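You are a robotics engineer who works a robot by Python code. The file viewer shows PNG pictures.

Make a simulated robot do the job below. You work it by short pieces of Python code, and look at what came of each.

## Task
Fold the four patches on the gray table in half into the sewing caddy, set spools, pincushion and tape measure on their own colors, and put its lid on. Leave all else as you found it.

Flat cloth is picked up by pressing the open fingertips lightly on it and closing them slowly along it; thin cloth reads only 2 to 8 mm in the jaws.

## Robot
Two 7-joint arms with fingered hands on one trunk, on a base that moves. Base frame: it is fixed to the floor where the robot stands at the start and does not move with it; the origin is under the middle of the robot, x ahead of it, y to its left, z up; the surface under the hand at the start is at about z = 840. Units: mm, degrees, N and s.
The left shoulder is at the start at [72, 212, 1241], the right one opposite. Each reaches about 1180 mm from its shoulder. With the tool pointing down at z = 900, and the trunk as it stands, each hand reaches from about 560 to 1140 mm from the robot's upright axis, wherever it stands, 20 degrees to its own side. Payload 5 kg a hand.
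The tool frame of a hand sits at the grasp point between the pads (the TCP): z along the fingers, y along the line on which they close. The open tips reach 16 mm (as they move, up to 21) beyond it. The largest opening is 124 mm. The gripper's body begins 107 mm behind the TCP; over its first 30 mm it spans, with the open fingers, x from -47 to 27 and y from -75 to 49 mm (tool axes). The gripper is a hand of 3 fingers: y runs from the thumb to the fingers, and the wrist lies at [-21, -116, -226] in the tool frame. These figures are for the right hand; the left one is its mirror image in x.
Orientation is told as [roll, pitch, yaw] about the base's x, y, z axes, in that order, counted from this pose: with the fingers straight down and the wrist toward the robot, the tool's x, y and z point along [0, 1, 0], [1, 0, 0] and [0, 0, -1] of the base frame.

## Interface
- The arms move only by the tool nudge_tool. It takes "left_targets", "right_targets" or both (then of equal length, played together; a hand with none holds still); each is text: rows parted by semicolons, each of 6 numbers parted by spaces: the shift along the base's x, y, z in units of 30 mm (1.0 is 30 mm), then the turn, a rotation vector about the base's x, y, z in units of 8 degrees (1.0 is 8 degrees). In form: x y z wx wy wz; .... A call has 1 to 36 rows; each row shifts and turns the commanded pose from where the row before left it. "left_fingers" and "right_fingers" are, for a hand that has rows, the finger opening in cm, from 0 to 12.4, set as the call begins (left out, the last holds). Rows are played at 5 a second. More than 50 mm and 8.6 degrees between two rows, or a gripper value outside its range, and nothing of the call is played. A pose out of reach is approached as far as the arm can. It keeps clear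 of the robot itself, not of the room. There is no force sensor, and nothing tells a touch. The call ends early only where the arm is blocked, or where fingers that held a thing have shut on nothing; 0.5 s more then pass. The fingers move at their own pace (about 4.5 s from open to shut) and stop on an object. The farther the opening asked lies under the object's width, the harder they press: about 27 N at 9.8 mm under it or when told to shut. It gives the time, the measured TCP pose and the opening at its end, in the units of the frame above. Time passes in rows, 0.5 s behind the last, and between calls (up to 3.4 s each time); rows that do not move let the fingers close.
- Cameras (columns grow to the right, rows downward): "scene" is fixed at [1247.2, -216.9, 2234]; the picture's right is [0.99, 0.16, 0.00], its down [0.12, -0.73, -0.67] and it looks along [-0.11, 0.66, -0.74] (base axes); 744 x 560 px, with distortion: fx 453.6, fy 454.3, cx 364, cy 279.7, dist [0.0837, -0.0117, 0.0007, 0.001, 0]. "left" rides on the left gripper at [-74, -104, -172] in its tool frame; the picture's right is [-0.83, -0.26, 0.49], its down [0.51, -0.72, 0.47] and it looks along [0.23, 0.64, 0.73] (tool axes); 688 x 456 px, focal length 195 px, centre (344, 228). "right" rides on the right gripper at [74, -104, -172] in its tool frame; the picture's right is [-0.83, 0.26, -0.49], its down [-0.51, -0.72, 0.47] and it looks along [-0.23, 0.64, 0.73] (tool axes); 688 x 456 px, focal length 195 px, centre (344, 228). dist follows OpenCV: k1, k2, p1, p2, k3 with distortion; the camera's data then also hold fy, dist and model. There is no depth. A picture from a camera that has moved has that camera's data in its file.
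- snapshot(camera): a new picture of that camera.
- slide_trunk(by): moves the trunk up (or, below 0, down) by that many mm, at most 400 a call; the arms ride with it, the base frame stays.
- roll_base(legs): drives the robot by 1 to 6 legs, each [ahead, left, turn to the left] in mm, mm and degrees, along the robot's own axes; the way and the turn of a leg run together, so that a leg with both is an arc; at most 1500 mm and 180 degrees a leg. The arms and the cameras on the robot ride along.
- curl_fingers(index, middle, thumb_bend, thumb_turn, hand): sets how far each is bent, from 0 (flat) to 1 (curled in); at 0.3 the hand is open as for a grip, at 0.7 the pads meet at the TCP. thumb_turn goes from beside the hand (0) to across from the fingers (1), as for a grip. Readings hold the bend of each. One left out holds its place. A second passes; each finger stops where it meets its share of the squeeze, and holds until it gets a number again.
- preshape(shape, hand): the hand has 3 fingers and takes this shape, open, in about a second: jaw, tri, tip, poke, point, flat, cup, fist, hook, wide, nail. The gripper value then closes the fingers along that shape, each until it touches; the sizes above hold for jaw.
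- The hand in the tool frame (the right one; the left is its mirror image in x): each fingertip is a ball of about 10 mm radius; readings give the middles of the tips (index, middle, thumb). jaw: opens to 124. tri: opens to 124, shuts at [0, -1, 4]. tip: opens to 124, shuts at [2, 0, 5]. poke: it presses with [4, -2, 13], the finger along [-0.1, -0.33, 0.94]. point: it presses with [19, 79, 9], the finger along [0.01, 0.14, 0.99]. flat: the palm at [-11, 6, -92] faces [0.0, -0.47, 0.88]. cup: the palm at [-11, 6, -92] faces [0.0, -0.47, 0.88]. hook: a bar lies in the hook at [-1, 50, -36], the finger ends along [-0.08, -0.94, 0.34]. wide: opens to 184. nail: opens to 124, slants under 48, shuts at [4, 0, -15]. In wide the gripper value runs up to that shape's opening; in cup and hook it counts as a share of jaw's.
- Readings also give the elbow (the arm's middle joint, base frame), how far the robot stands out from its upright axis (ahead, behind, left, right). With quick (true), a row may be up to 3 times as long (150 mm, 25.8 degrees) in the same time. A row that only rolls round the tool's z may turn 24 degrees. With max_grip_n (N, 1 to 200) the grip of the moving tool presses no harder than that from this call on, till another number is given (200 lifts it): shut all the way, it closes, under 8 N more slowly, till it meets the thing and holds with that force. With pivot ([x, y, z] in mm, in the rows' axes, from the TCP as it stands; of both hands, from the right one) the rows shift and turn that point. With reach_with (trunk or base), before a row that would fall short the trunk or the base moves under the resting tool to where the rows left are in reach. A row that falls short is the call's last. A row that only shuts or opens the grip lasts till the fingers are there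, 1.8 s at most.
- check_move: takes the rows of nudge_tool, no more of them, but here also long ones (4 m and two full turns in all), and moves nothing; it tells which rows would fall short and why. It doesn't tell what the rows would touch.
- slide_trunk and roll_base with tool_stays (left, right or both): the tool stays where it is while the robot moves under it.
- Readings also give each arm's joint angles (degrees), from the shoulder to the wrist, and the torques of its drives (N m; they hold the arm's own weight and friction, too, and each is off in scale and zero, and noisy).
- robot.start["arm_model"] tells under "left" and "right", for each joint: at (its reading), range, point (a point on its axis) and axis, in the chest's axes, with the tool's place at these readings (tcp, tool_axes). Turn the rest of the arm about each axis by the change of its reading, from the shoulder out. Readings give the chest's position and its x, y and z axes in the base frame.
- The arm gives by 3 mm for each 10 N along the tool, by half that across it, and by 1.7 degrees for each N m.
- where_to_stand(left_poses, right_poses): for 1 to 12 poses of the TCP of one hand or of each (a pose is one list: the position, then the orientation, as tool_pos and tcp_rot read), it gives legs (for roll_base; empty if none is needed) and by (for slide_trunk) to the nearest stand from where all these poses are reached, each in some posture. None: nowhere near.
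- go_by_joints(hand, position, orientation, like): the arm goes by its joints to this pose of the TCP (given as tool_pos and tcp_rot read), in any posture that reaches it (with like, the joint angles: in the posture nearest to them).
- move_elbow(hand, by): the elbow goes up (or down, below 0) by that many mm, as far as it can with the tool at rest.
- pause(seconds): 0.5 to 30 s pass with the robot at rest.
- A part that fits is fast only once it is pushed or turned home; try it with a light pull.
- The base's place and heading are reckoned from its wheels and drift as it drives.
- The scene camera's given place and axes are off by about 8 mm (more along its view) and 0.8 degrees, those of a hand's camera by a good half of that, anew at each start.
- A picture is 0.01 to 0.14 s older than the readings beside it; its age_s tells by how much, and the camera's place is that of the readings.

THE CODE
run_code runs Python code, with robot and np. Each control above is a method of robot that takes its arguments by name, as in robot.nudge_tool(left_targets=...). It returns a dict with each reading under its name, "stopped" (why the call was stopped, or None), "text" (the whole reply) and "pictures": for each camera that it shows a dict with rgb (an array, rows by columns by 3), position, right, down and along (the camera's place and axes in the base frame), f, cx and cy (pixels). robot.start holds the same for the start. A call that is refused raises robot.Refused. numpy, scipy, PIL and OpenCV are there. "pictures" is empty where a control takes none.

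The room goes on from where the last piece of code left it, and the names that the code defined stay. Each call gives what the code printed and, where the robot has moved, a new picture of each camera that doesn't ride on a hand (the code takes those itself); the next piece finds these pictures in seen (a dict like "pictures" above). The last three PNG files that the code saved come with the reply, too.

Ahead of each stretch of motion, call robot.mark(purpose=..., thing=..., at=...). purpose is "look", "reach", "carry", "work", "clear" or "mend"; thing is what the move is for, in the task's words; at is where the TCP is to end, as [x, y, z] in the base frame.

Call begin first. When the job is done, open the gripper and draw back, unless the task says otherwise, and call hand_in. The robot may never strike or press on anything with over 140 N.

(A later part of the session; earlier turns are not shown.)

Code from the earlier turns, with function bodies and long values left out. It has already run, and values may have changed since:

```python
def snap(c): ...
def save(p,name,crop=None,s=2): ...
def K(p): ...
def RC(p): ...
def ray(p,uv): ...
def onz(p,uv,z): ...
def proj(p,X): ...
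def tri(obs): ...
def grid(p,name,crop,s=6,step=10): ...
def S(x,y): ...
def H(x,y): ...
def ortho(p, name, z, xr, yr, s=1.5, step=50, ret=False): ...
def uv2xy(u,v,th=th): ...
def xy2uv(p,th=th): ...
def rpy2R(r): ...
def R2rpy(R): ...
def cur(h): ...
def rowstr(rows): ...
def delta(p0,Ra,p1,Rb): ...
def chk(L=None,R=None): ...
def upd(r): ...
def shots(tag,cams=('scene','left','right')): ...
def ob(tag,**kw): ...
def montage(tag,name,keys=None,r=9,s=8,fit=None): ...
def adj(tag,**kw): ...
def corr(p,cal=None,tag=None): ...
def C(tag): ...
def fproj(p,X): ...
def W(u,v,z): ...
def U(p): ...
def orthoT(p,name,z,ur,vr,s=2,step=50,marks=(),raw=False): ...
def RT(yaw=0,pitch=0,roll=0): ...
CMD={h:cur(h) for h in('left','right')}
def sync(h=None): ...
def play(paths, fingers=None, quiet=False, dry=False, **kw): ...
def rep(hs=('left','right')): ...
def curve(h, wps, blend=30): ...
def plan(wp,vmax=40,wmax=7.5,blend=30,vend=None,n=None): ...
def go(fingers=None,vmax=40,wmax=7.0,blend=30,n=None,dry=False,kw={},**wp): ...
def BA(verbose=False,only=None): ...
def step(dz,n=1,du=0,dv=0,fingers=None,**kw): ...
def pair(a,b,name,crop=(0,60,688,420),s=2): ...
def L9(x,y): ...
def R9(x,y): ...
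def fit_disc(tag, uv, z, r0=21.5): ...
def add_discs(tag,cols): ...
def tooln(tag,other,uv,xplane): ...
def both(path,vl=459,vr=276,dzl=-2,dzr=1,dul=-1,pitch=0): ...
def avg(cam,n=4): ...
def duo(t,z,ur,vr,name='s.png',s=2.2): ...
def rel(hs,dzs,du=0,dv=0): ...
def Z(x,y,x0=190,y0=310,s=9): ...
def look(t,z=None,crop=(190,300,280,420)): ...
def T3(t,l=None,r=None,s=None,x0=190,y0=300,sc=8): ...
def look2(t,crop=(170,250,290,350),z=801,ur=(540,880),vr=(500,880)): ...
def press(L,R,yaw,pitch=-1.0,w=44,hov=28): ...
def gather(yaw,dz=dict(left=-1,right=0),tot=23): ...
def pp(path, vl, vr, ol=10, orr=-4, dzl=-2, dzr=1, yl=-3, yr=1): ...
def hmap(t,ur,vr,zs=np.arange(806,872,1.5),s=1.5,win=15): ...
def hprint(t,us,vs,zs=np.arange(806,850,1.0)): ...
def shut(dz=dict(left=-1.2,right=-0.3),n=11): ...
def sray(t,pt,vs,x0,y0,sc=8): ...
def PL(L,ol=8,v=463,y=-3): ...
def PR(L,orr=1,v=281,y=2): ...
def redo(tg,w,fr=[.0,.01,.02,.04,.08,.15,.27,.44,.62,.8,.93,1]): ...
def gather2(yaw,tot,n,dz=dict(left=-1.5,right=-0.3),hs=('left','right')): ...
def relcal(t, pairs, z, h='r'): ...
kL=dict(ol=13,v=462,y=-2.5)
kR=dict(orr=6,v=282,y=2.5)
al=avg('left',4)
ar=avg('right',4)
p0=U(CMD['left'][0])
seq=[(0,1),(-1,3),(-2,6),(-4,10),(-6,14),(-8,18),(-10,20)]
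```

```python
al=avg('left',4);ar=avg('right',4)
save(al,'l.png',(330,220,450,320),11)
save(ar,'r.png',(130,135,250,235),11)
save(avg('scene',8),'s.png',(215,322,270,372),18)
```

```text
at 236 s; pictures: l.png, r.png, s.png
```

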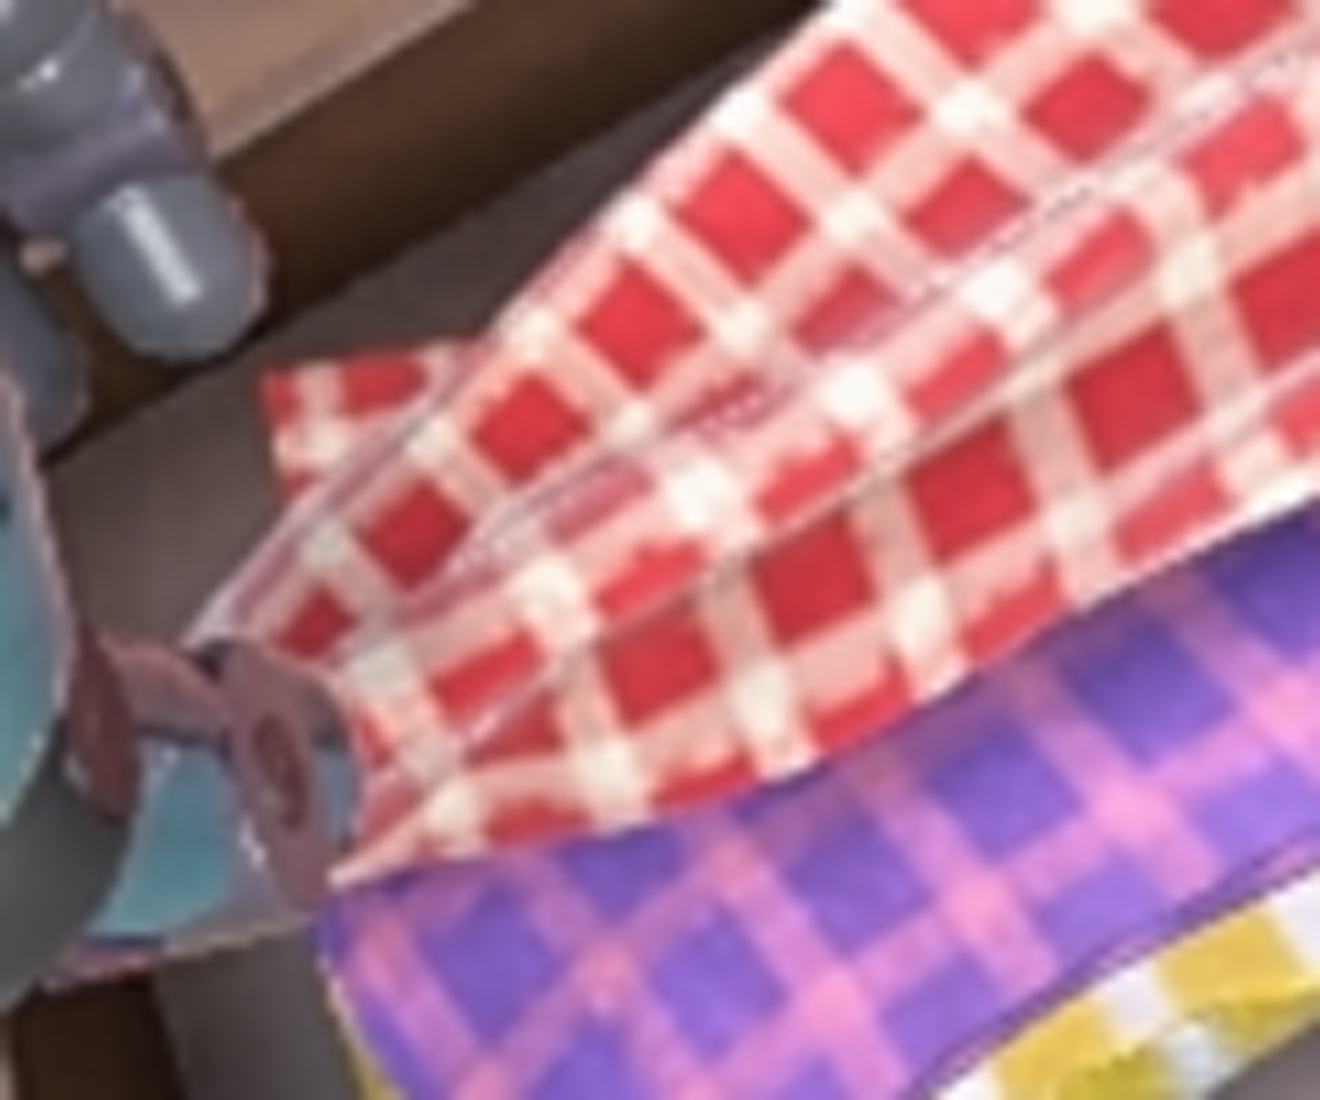

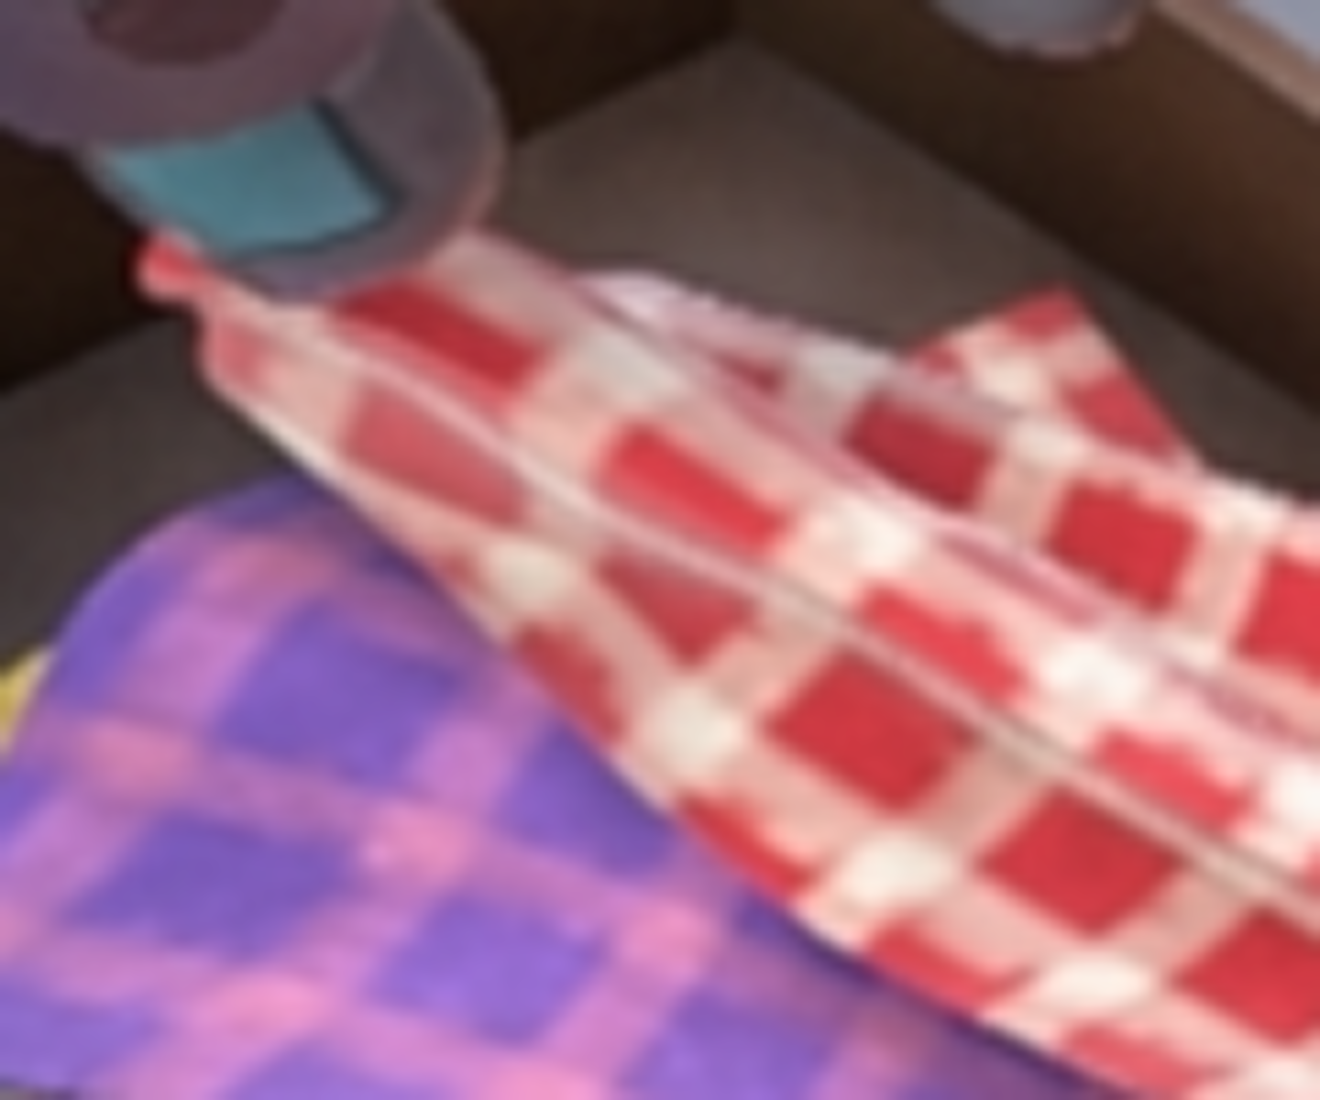

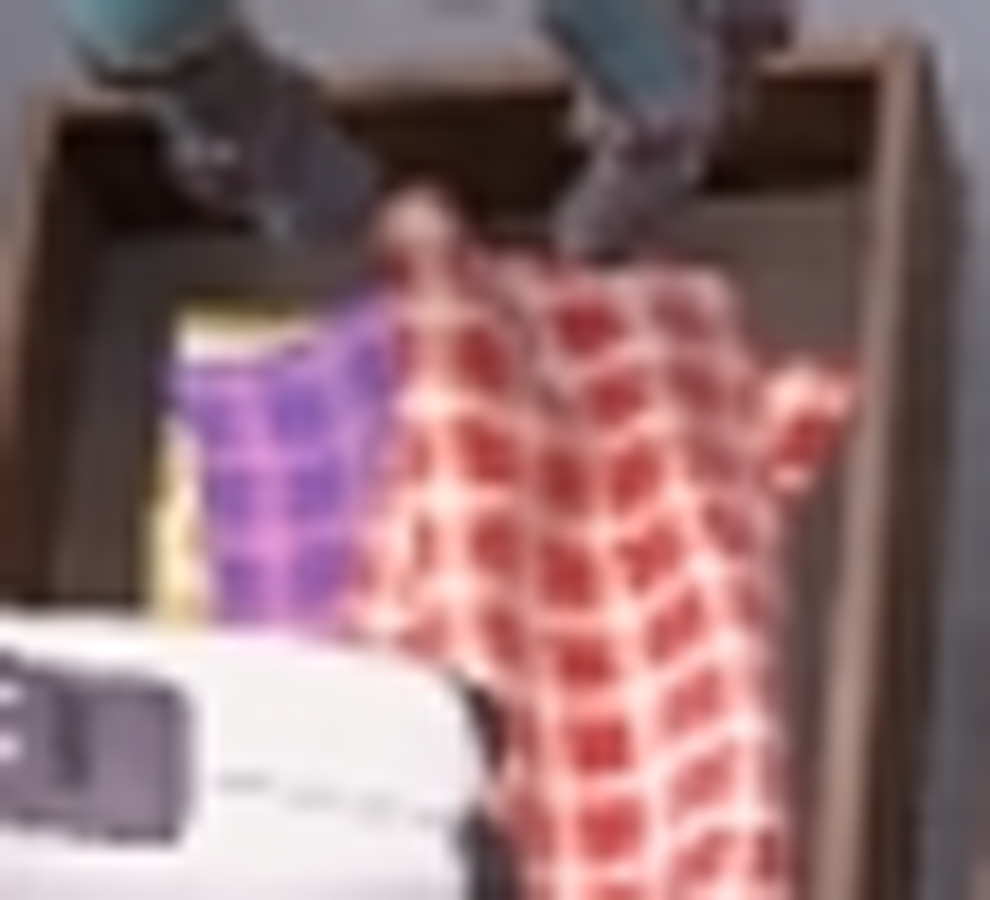

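```python
robot.mark(purpose='mend',thing='red patch',at=W(796,459,857).tolist())
go(left=[(W(797,459,878),RT(-2.5,-20)),(W(796,459,857),RT(-2.5,-20))],vmax=10,wmax=6,blend=6)
look('67')
al=avg('left',3);ar=avg('right',3)
save(ar,'s.png',(110,135,270,255),8)
```

```text
left t 237.6 uvz [796.8 459.5 857.5] err [0.8 0.5 0.5] rot [ 0.2  0.  -0.1] w 33.2 tips [[-8.7, 27.4, 5.0], [14.7, 26.9, 5.4], [0.0, -27.1, 4.3]] tipz [862.1 861.7 844.2] 
   tq [43.88, -5.02, 13.18, 6.51, -1.49, -0.32, 0.14] q [97.1, 9.1, -91.2, 88.9, 13.2, -77.4, 87.1]
at 238 s; pictures: scene, l.png, r.png, s.png
```

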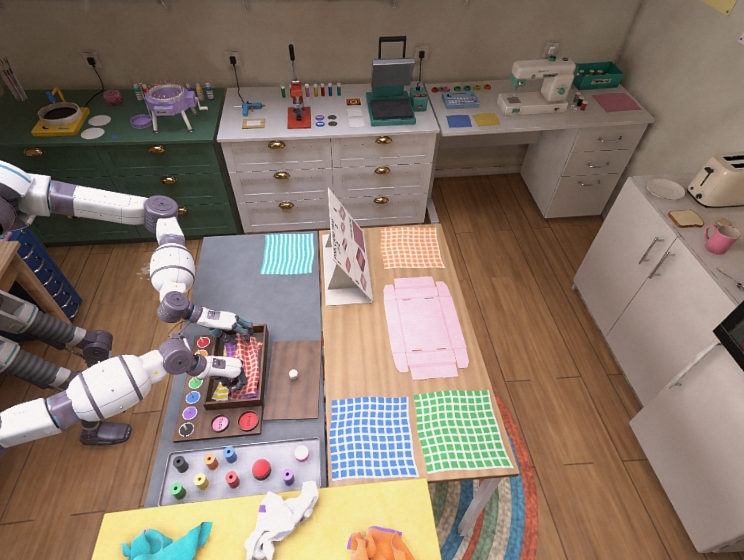

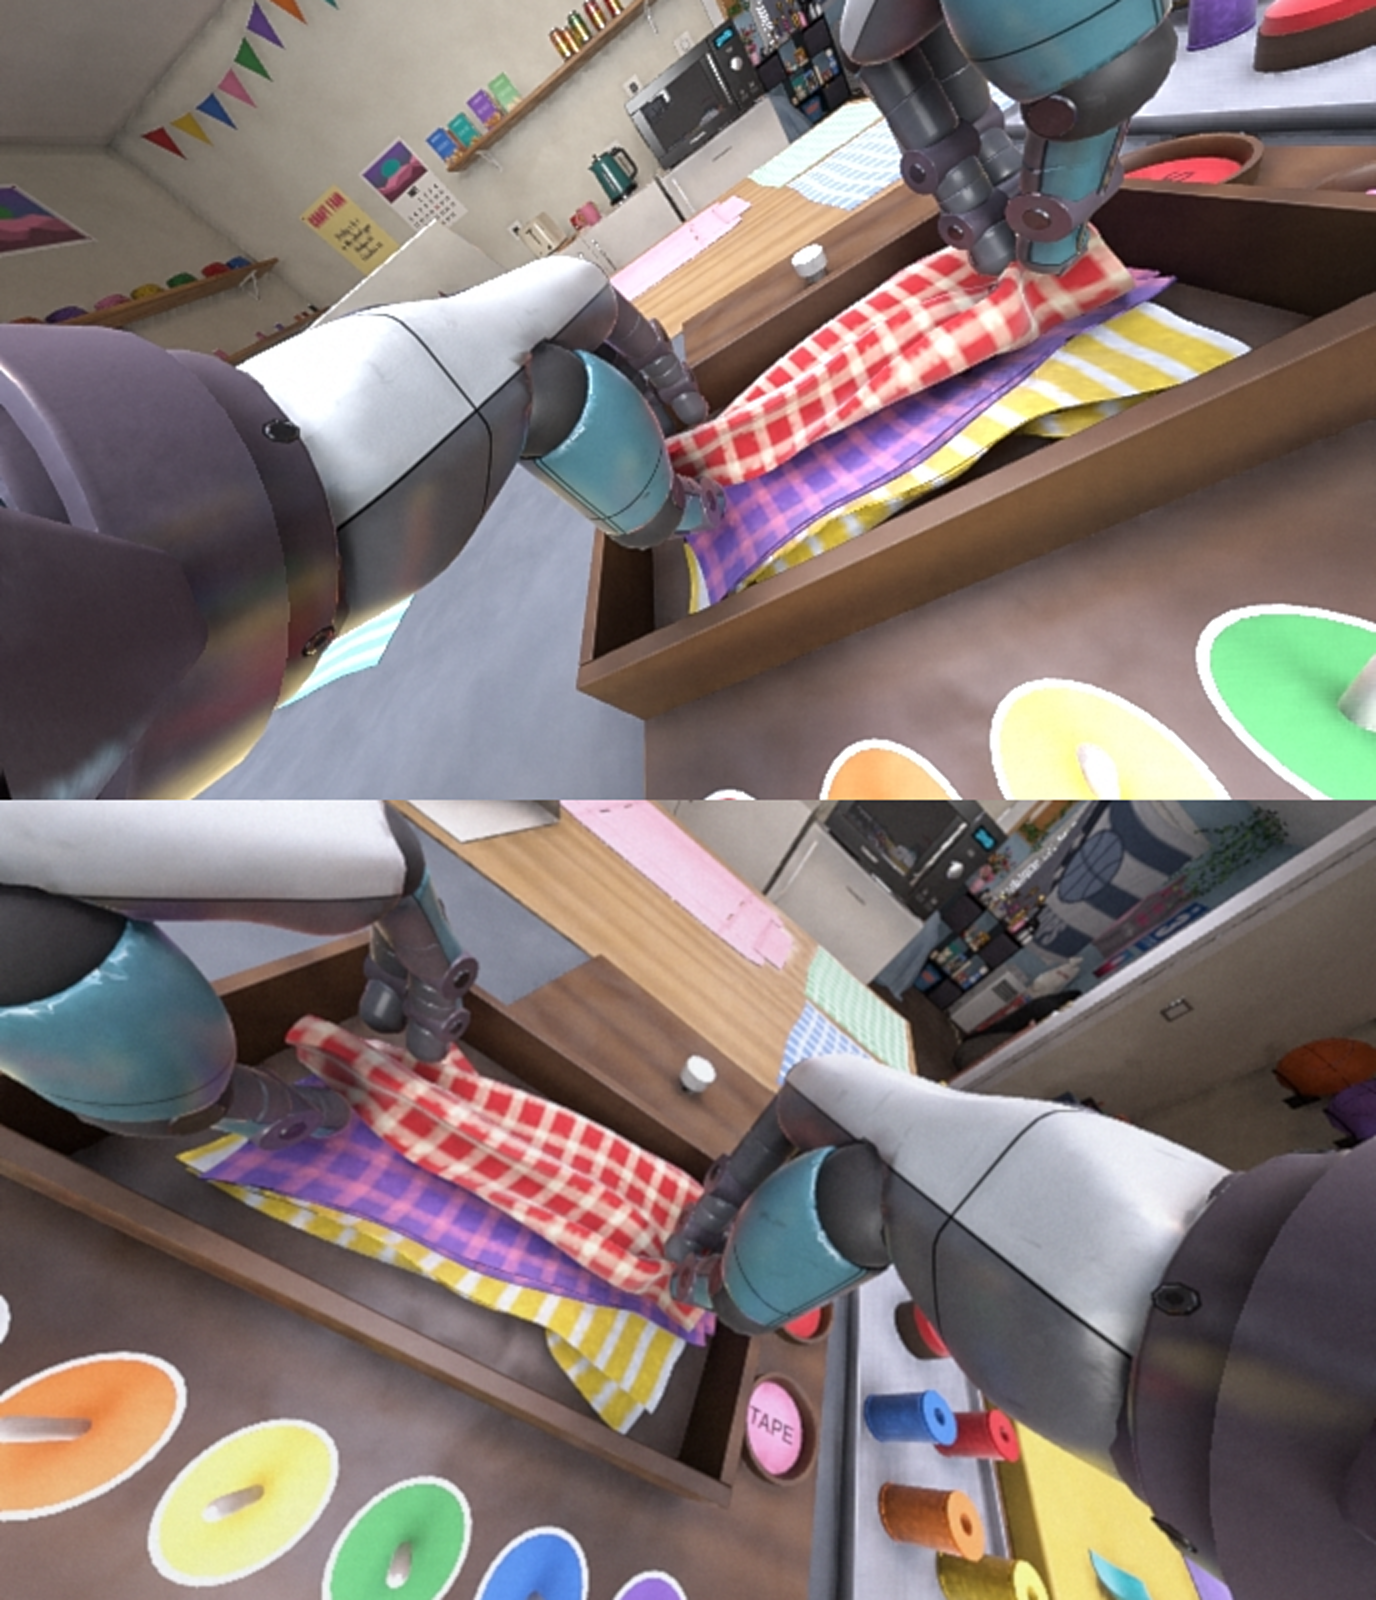

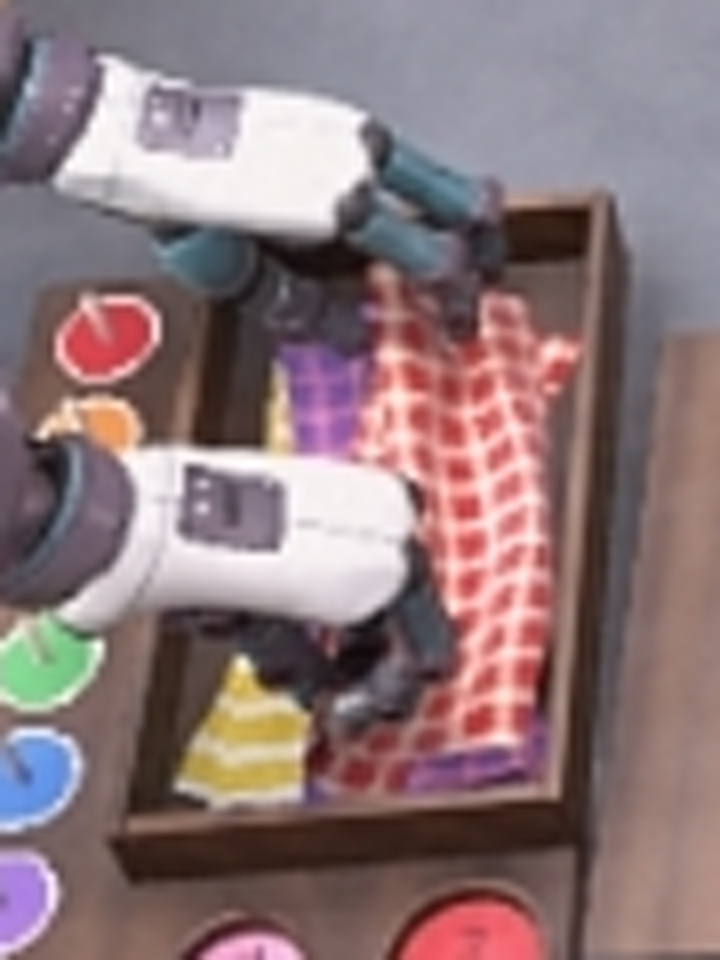

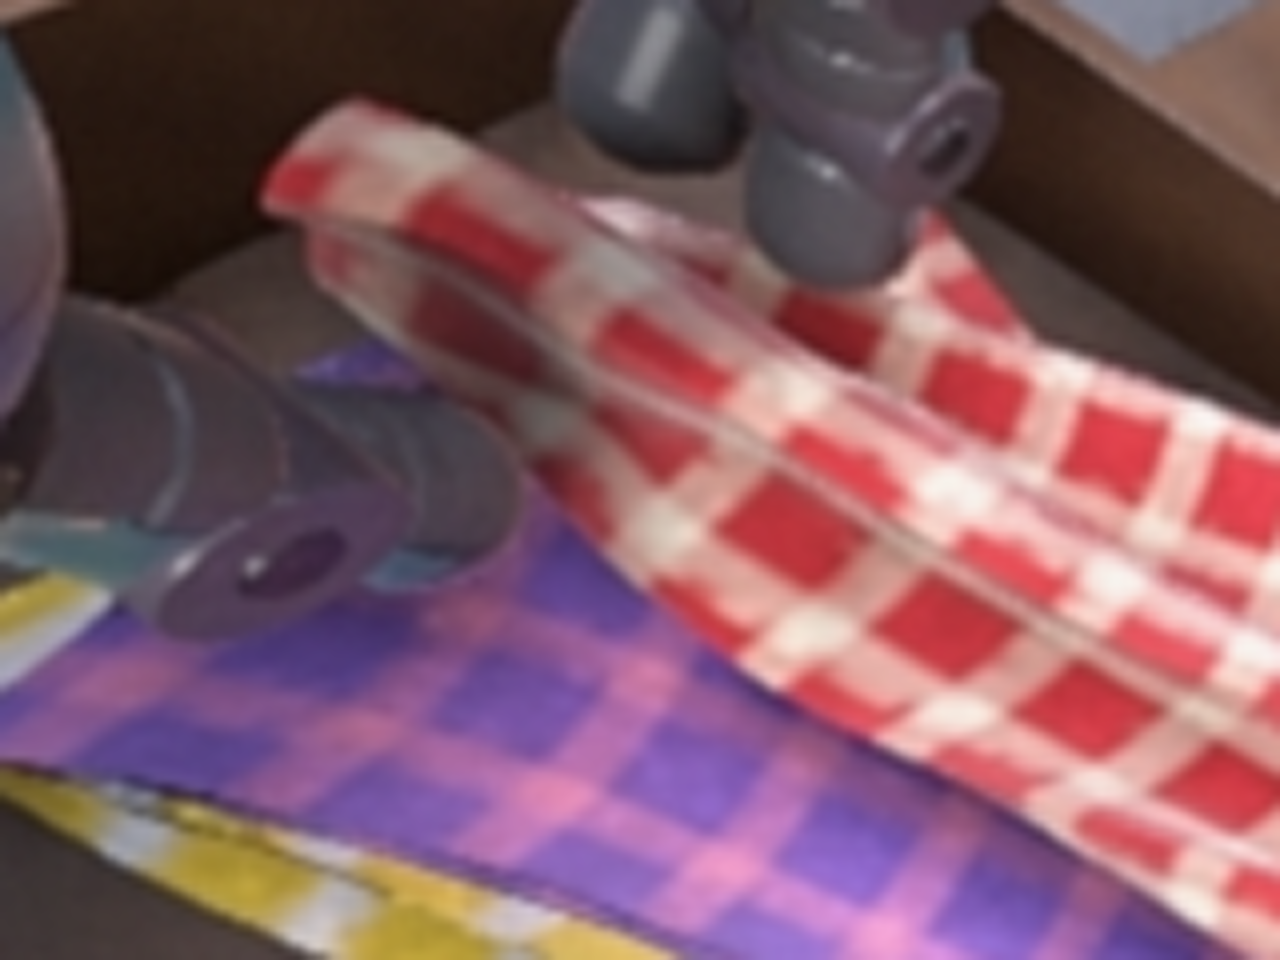

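```python
p0=U(CMD['left'][0])
seq=[(1,-1),(2,-2),(3,-2.5),(4,-2.5),(4.5,-2.2),(5,-2),(5.2,-1.8),(5.3,-1.6),(5.4,-1.5)]
play({'left':[(W(p0[0]+a,p0[1],p0[2]+b),CMD['left'][1]) for a,b in seq]},dict(left=0))
look('68')
ar=avg('right',3)
save(ar,'s.png',(110,135,270,255),8)
```

```text
left t 239.8 uvz [802.1 458.7 856.5] err [ 0.7 -0.3  1. ] rot [ 0.2  0.  -0.2] w 0.0 tips [[-10.2, 6.5, 6.5], [15.6, 0.3, 3.5], [-0.6, -12.1, 3.7]] tipz [852.6 853.4 848.9] 
   tq [44.66, -4.66, 12.67, 6.86, -1.51, -0.28, 0.29] q [97.1, 8.8, -91.1, 87.9, 13.3, -76.7, 86.8]
at 240 s; pictures: scene, l.png, r.png, s.png
```

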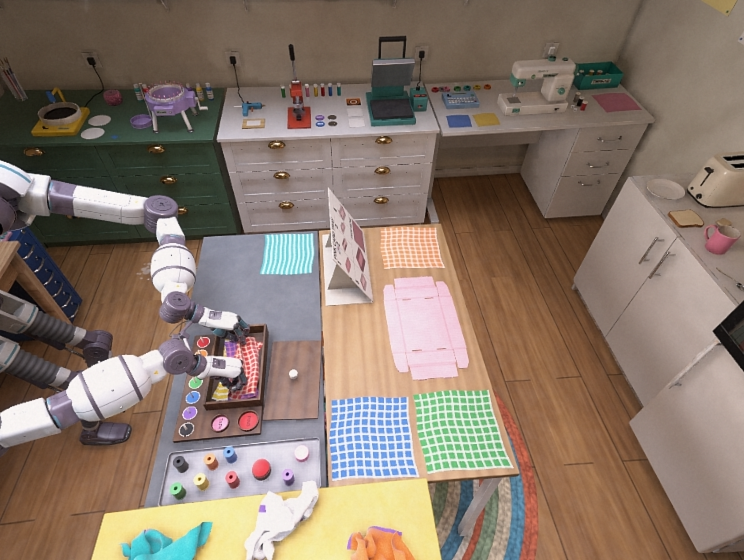

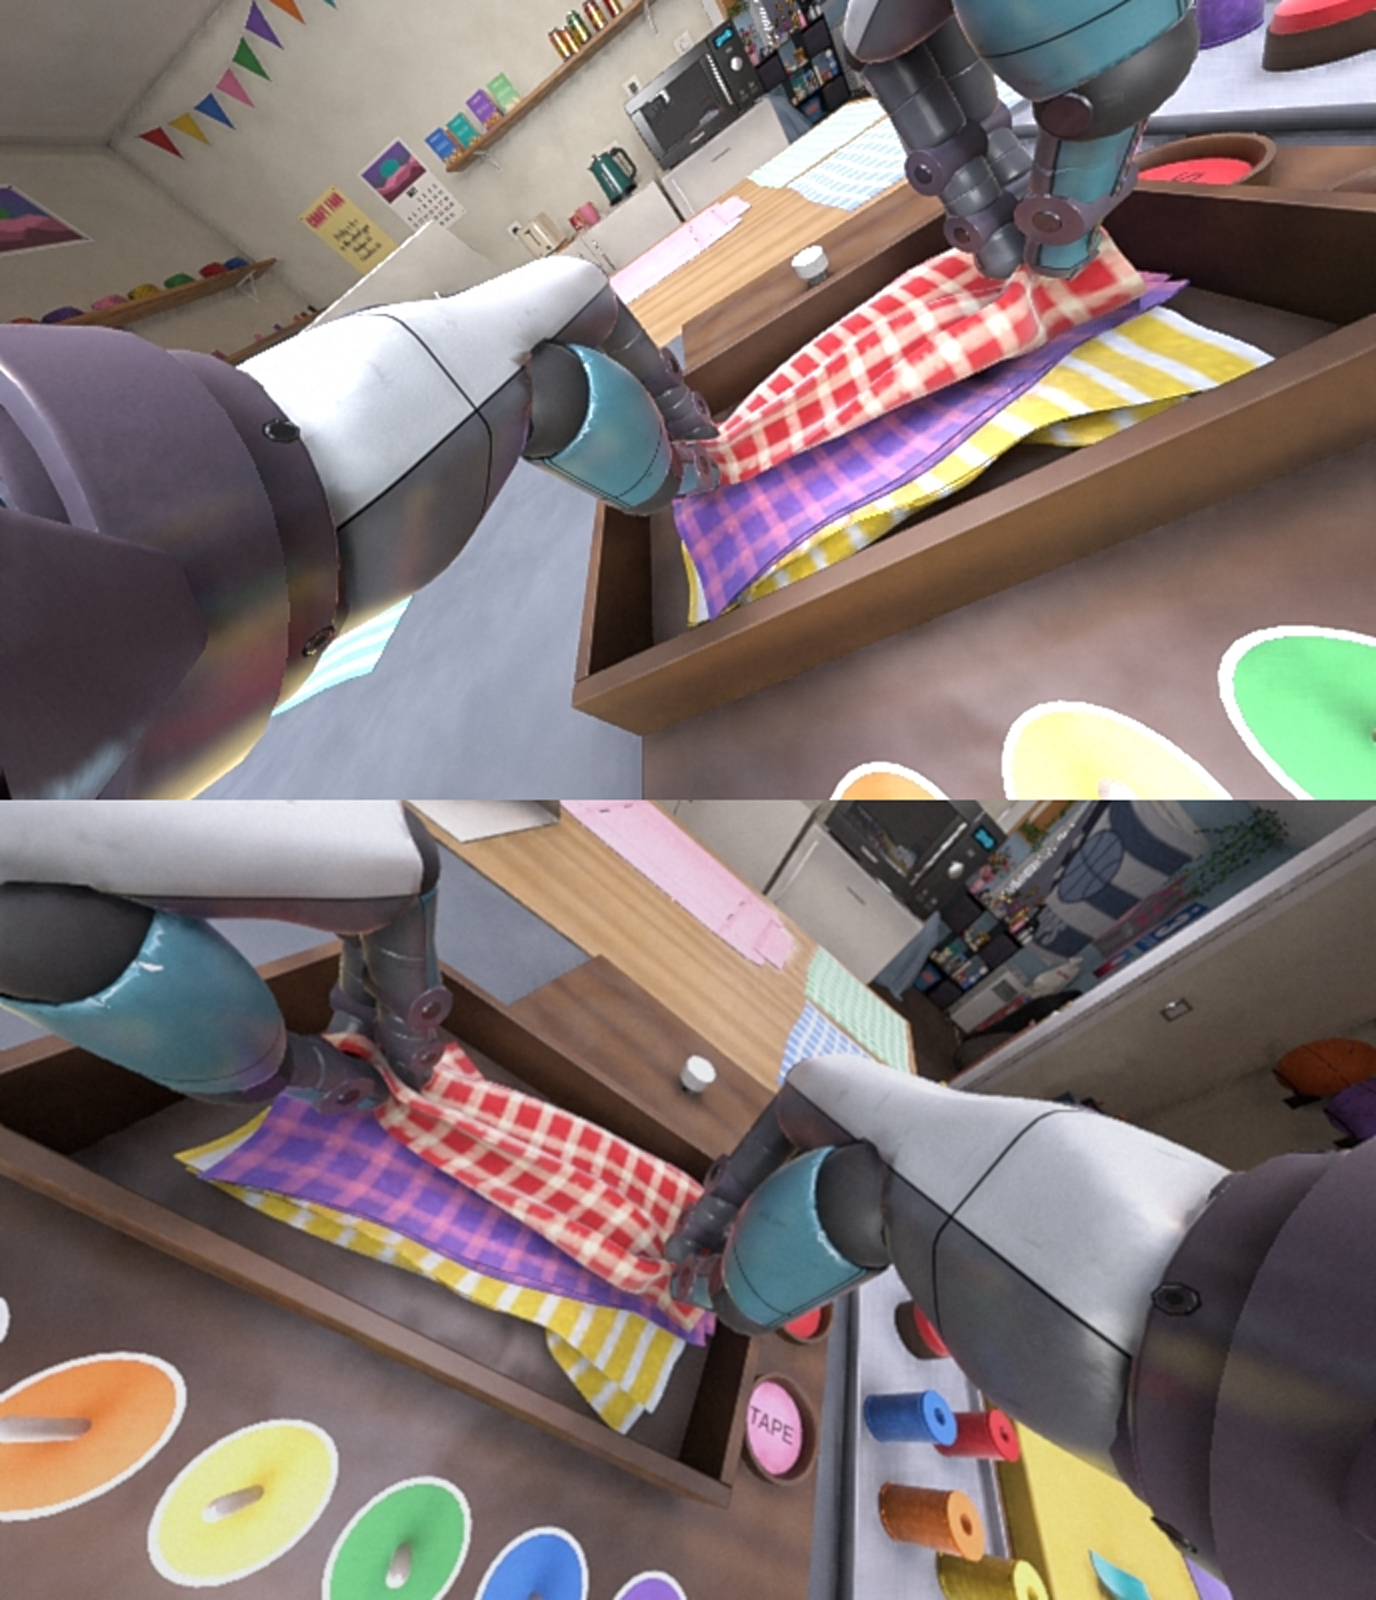

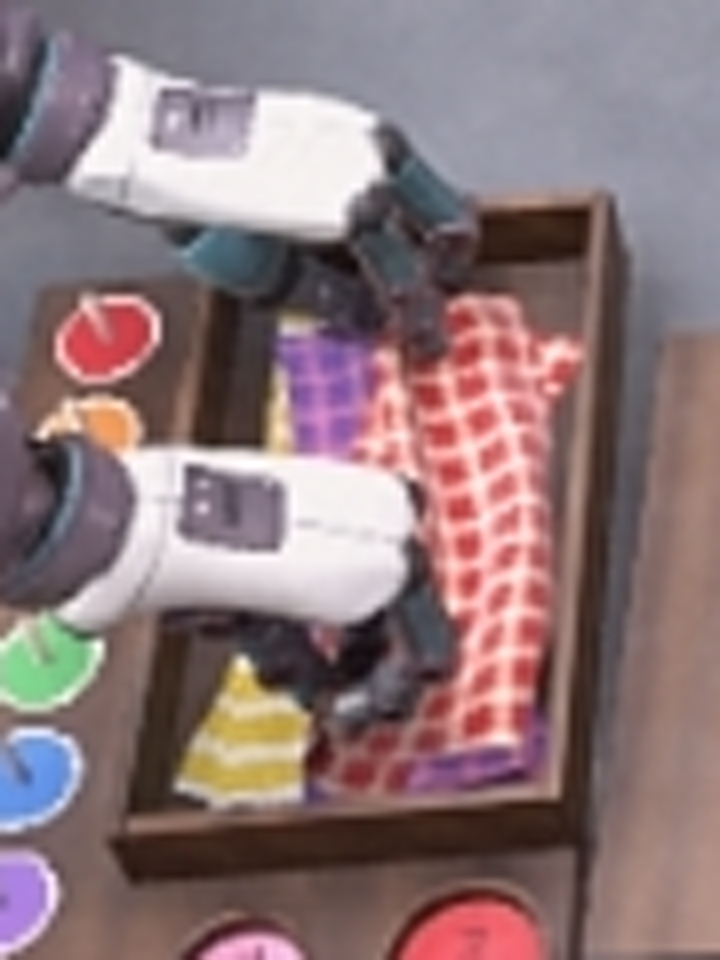

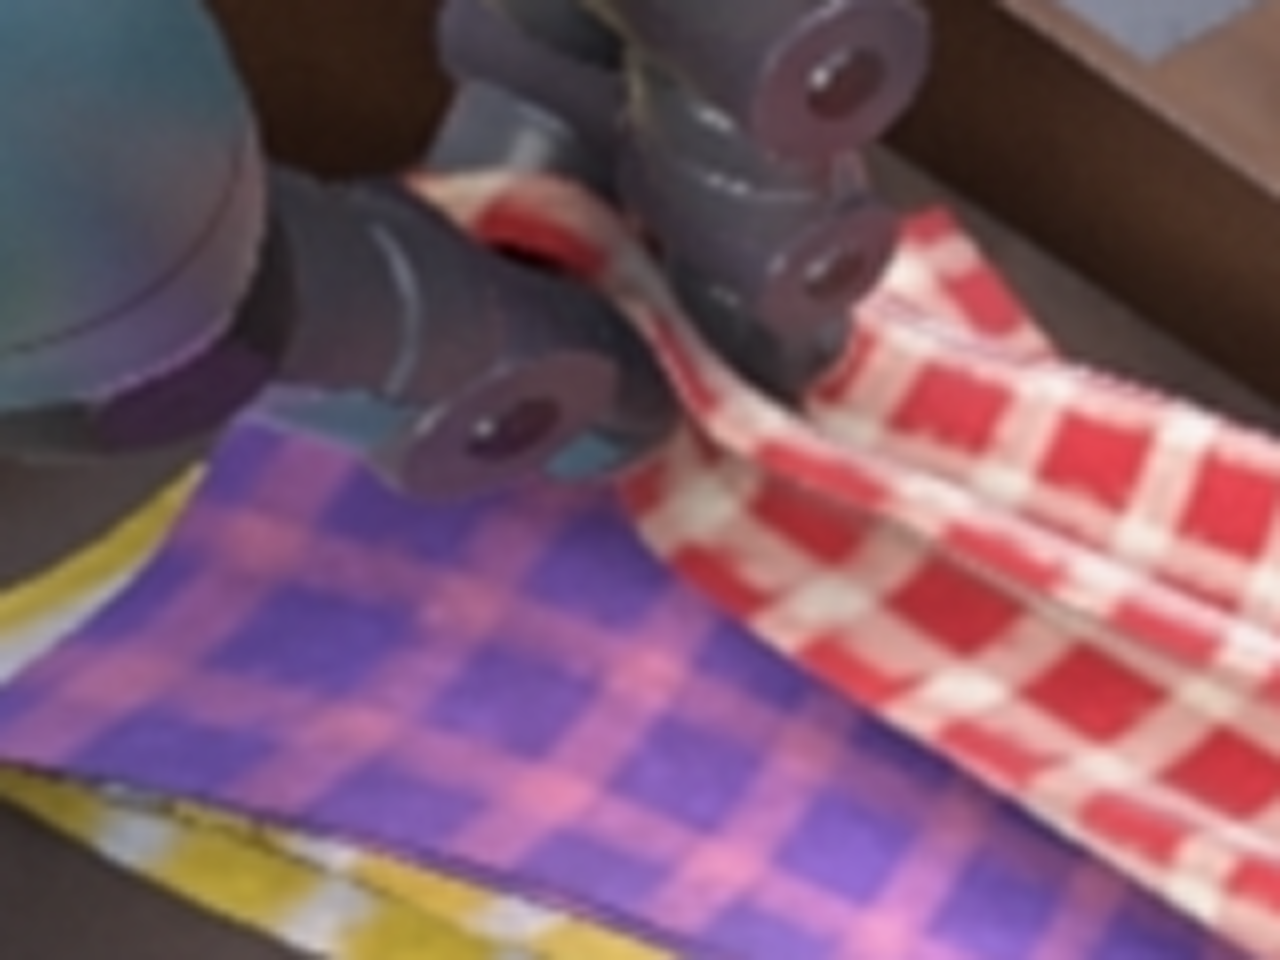

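```python
kL=dict(ol=3,v=460,y=-2.5);kR=dict(orr=6,v=279,y=2.5)
robot.mark(purpose='mend',thing='red patch',at=W(751,279,982).tolist())
go(left=PL([(802,885,-16),(800,950,-4),(745,980,0)],**kL),right=PR([(796,893),(800,952),(745,982)],**kR),vmax=17,blend=18)
look('69');duo('69',840,(680,900),(200,540),s=2.0)
```

```text
left t 242.4 uvz [748.2 459.7 980.6] err [ 0.2 -0.3  0.6] rot [-0.1 -0.1 -0.2] w 0.0 tips [[-10.2, 6.5, 6.5], [15.6, 0.3, 3.5], [-1.2, -11.9, 5.2]] tipz [974.1 977.1 975.4] 
   tq [46.09, -3.38, 12.96, 4.47, -1.0, -0.09, 0.16] q [105.3, 8.6, -79.9, 91.3, 42.3, -89.4, 75.4]
right t 242.4 uvz [751.1 279.6 982. ] err [0.1 0.6 0. ] rot [0.1 0.  0. ] w 0.0 tips [[9.2, 1.4, 5.2], [-15.6, 3.1, 2.9], [-1.0, -13.9, 4.2]] tipz [976.8 979.1 977.8] 
   tq [31.79, 6.42, 18.57, 0.13, -0.52, 0.9, 0.02] q [99.9, 68.8, -72.9, 106.2, 62.1, -62.5, 39.1]
at 243 s; pictures: scene, l.png, r.png, s.png
```

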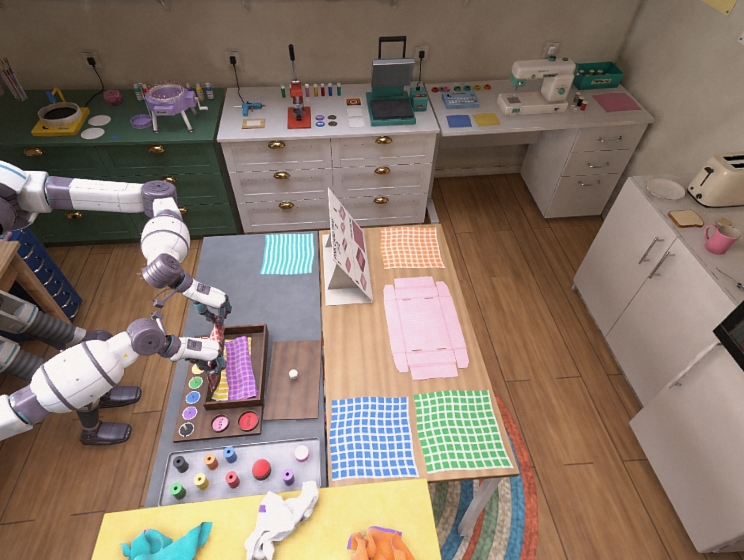

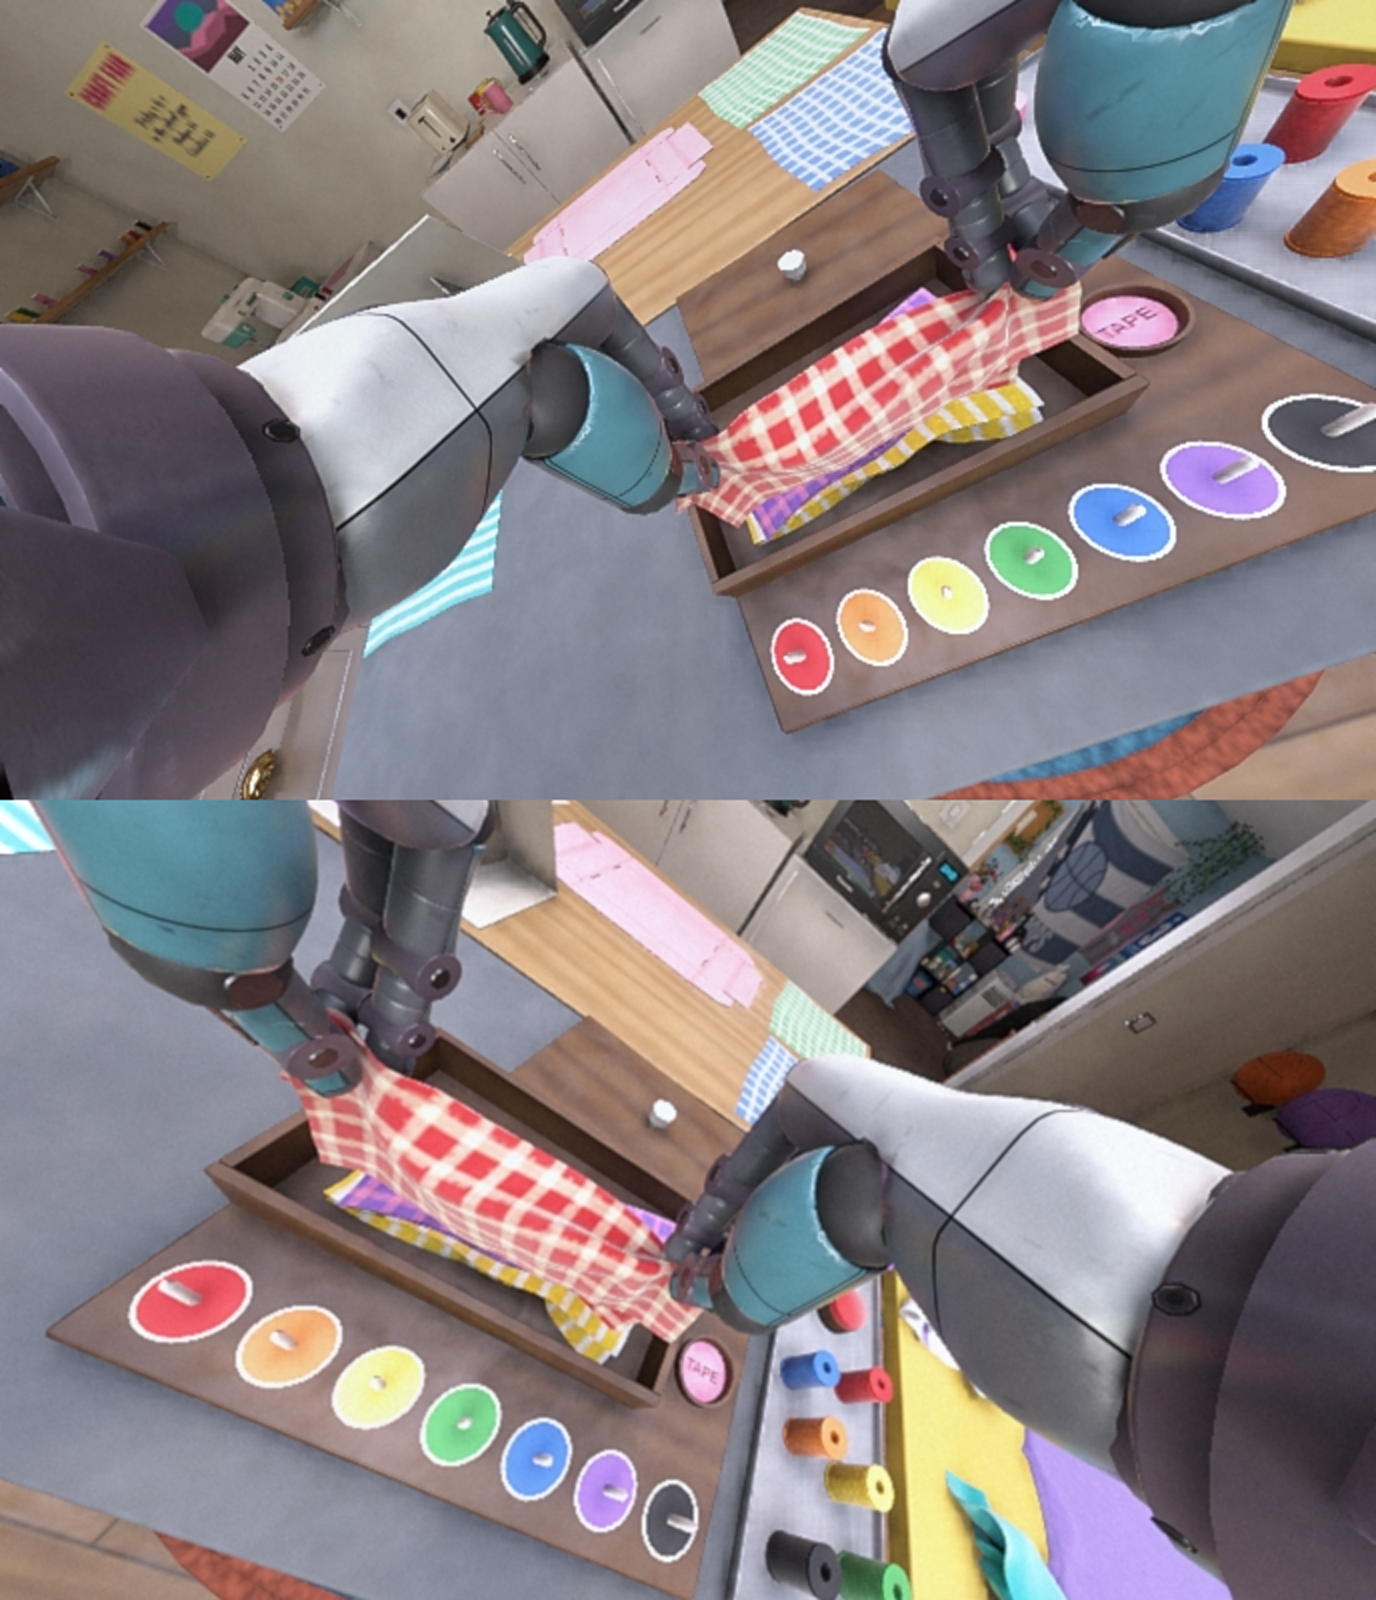

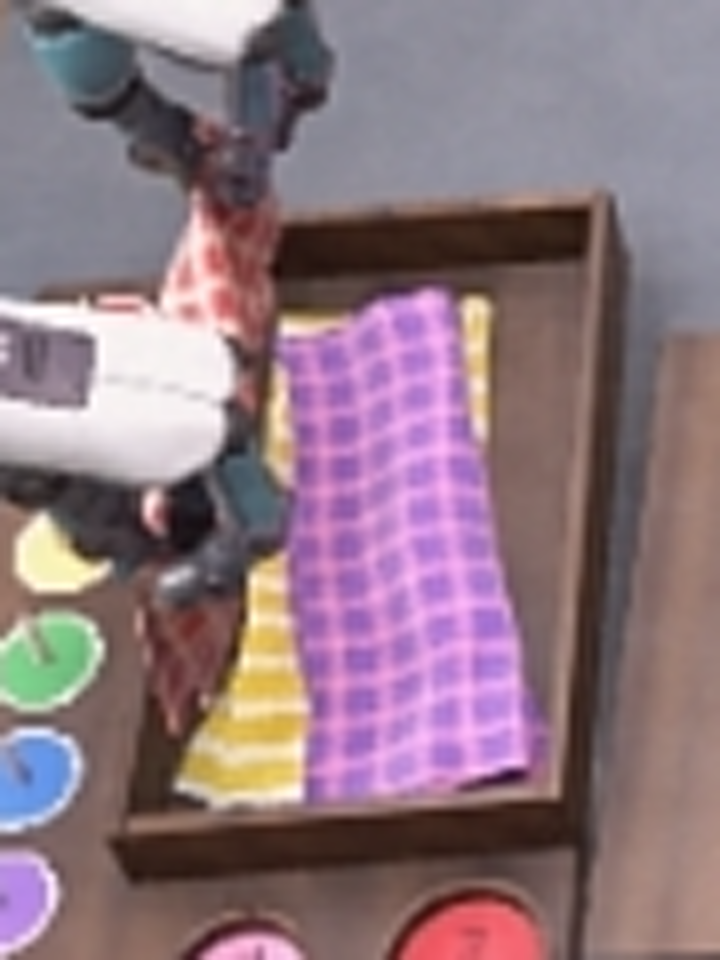

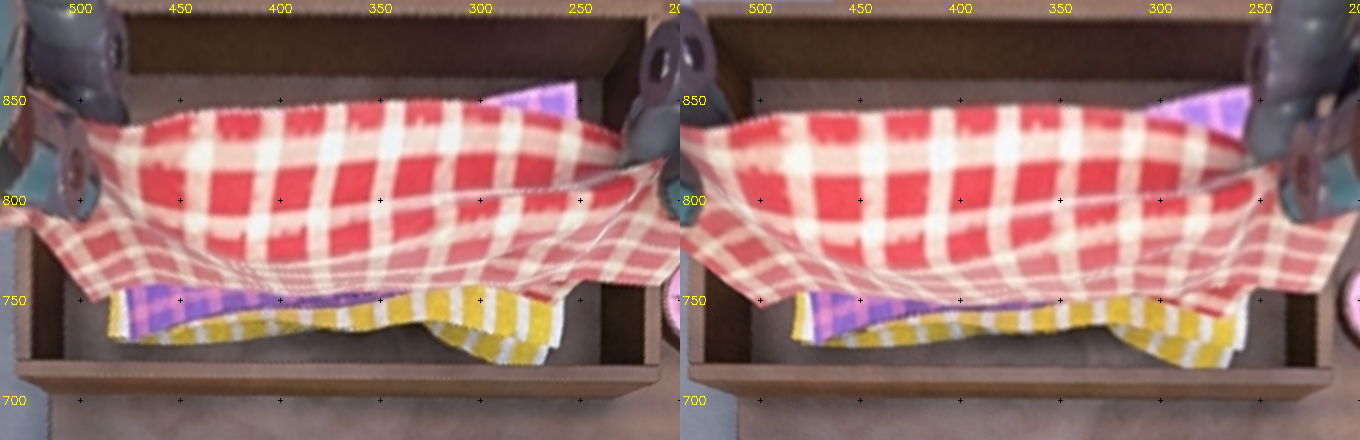

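```python
al=avg('left',4);ar=avg('right',4)
save(al,'l.png',(320,160,560,320),6)
save(ar,'r.png',(130,140,370,320),6)
save(avg('scene',8),'s.png',(195,305,245,405),10)
relcal('69',[(L9(717,594),R9(206,1170)),(L9(1149,380),R9(653,1407))],857)
print('NL',T3('69',l=(739,527),r=(321,1163)))
print('NR',T3('69',l=(1078,336),r=(669,1343)))
print('FR',T3('69',l=(1016,381),r=(611,1325)),T3('69',l=(1016,381),r=(611,1325),s=(172,738)))
print('FL',T3('69',l=(676,513),r=(281,1074)))
```

```text
shift [ 1.5 -3.   2.3] res [-1.7 -0.4  1.8  0.3]
NL (array([740.2, 484.7, 865.3]), [[0.1, 0.1], [0.1, -0.2]])
NR (array([743.8, 231.1, 873.1]), [[-0.2, -0.2], [-0.1, 0.2]])
FR (array([733.5, 278.8, 881.5]), [[0.4, 0.3], [0.2, -0.4]]) (array([735.6, 267.9, 859.2]), [[5.1, 2.6], [1.9, 4.6], [3.4, -2.6]])
FL (array([753.8, 509.4, 914. ]), [[-0.3, -0.5], [-0.5, 0.6]])
at 243 s; pictures: l.png, r.png, s.png
```

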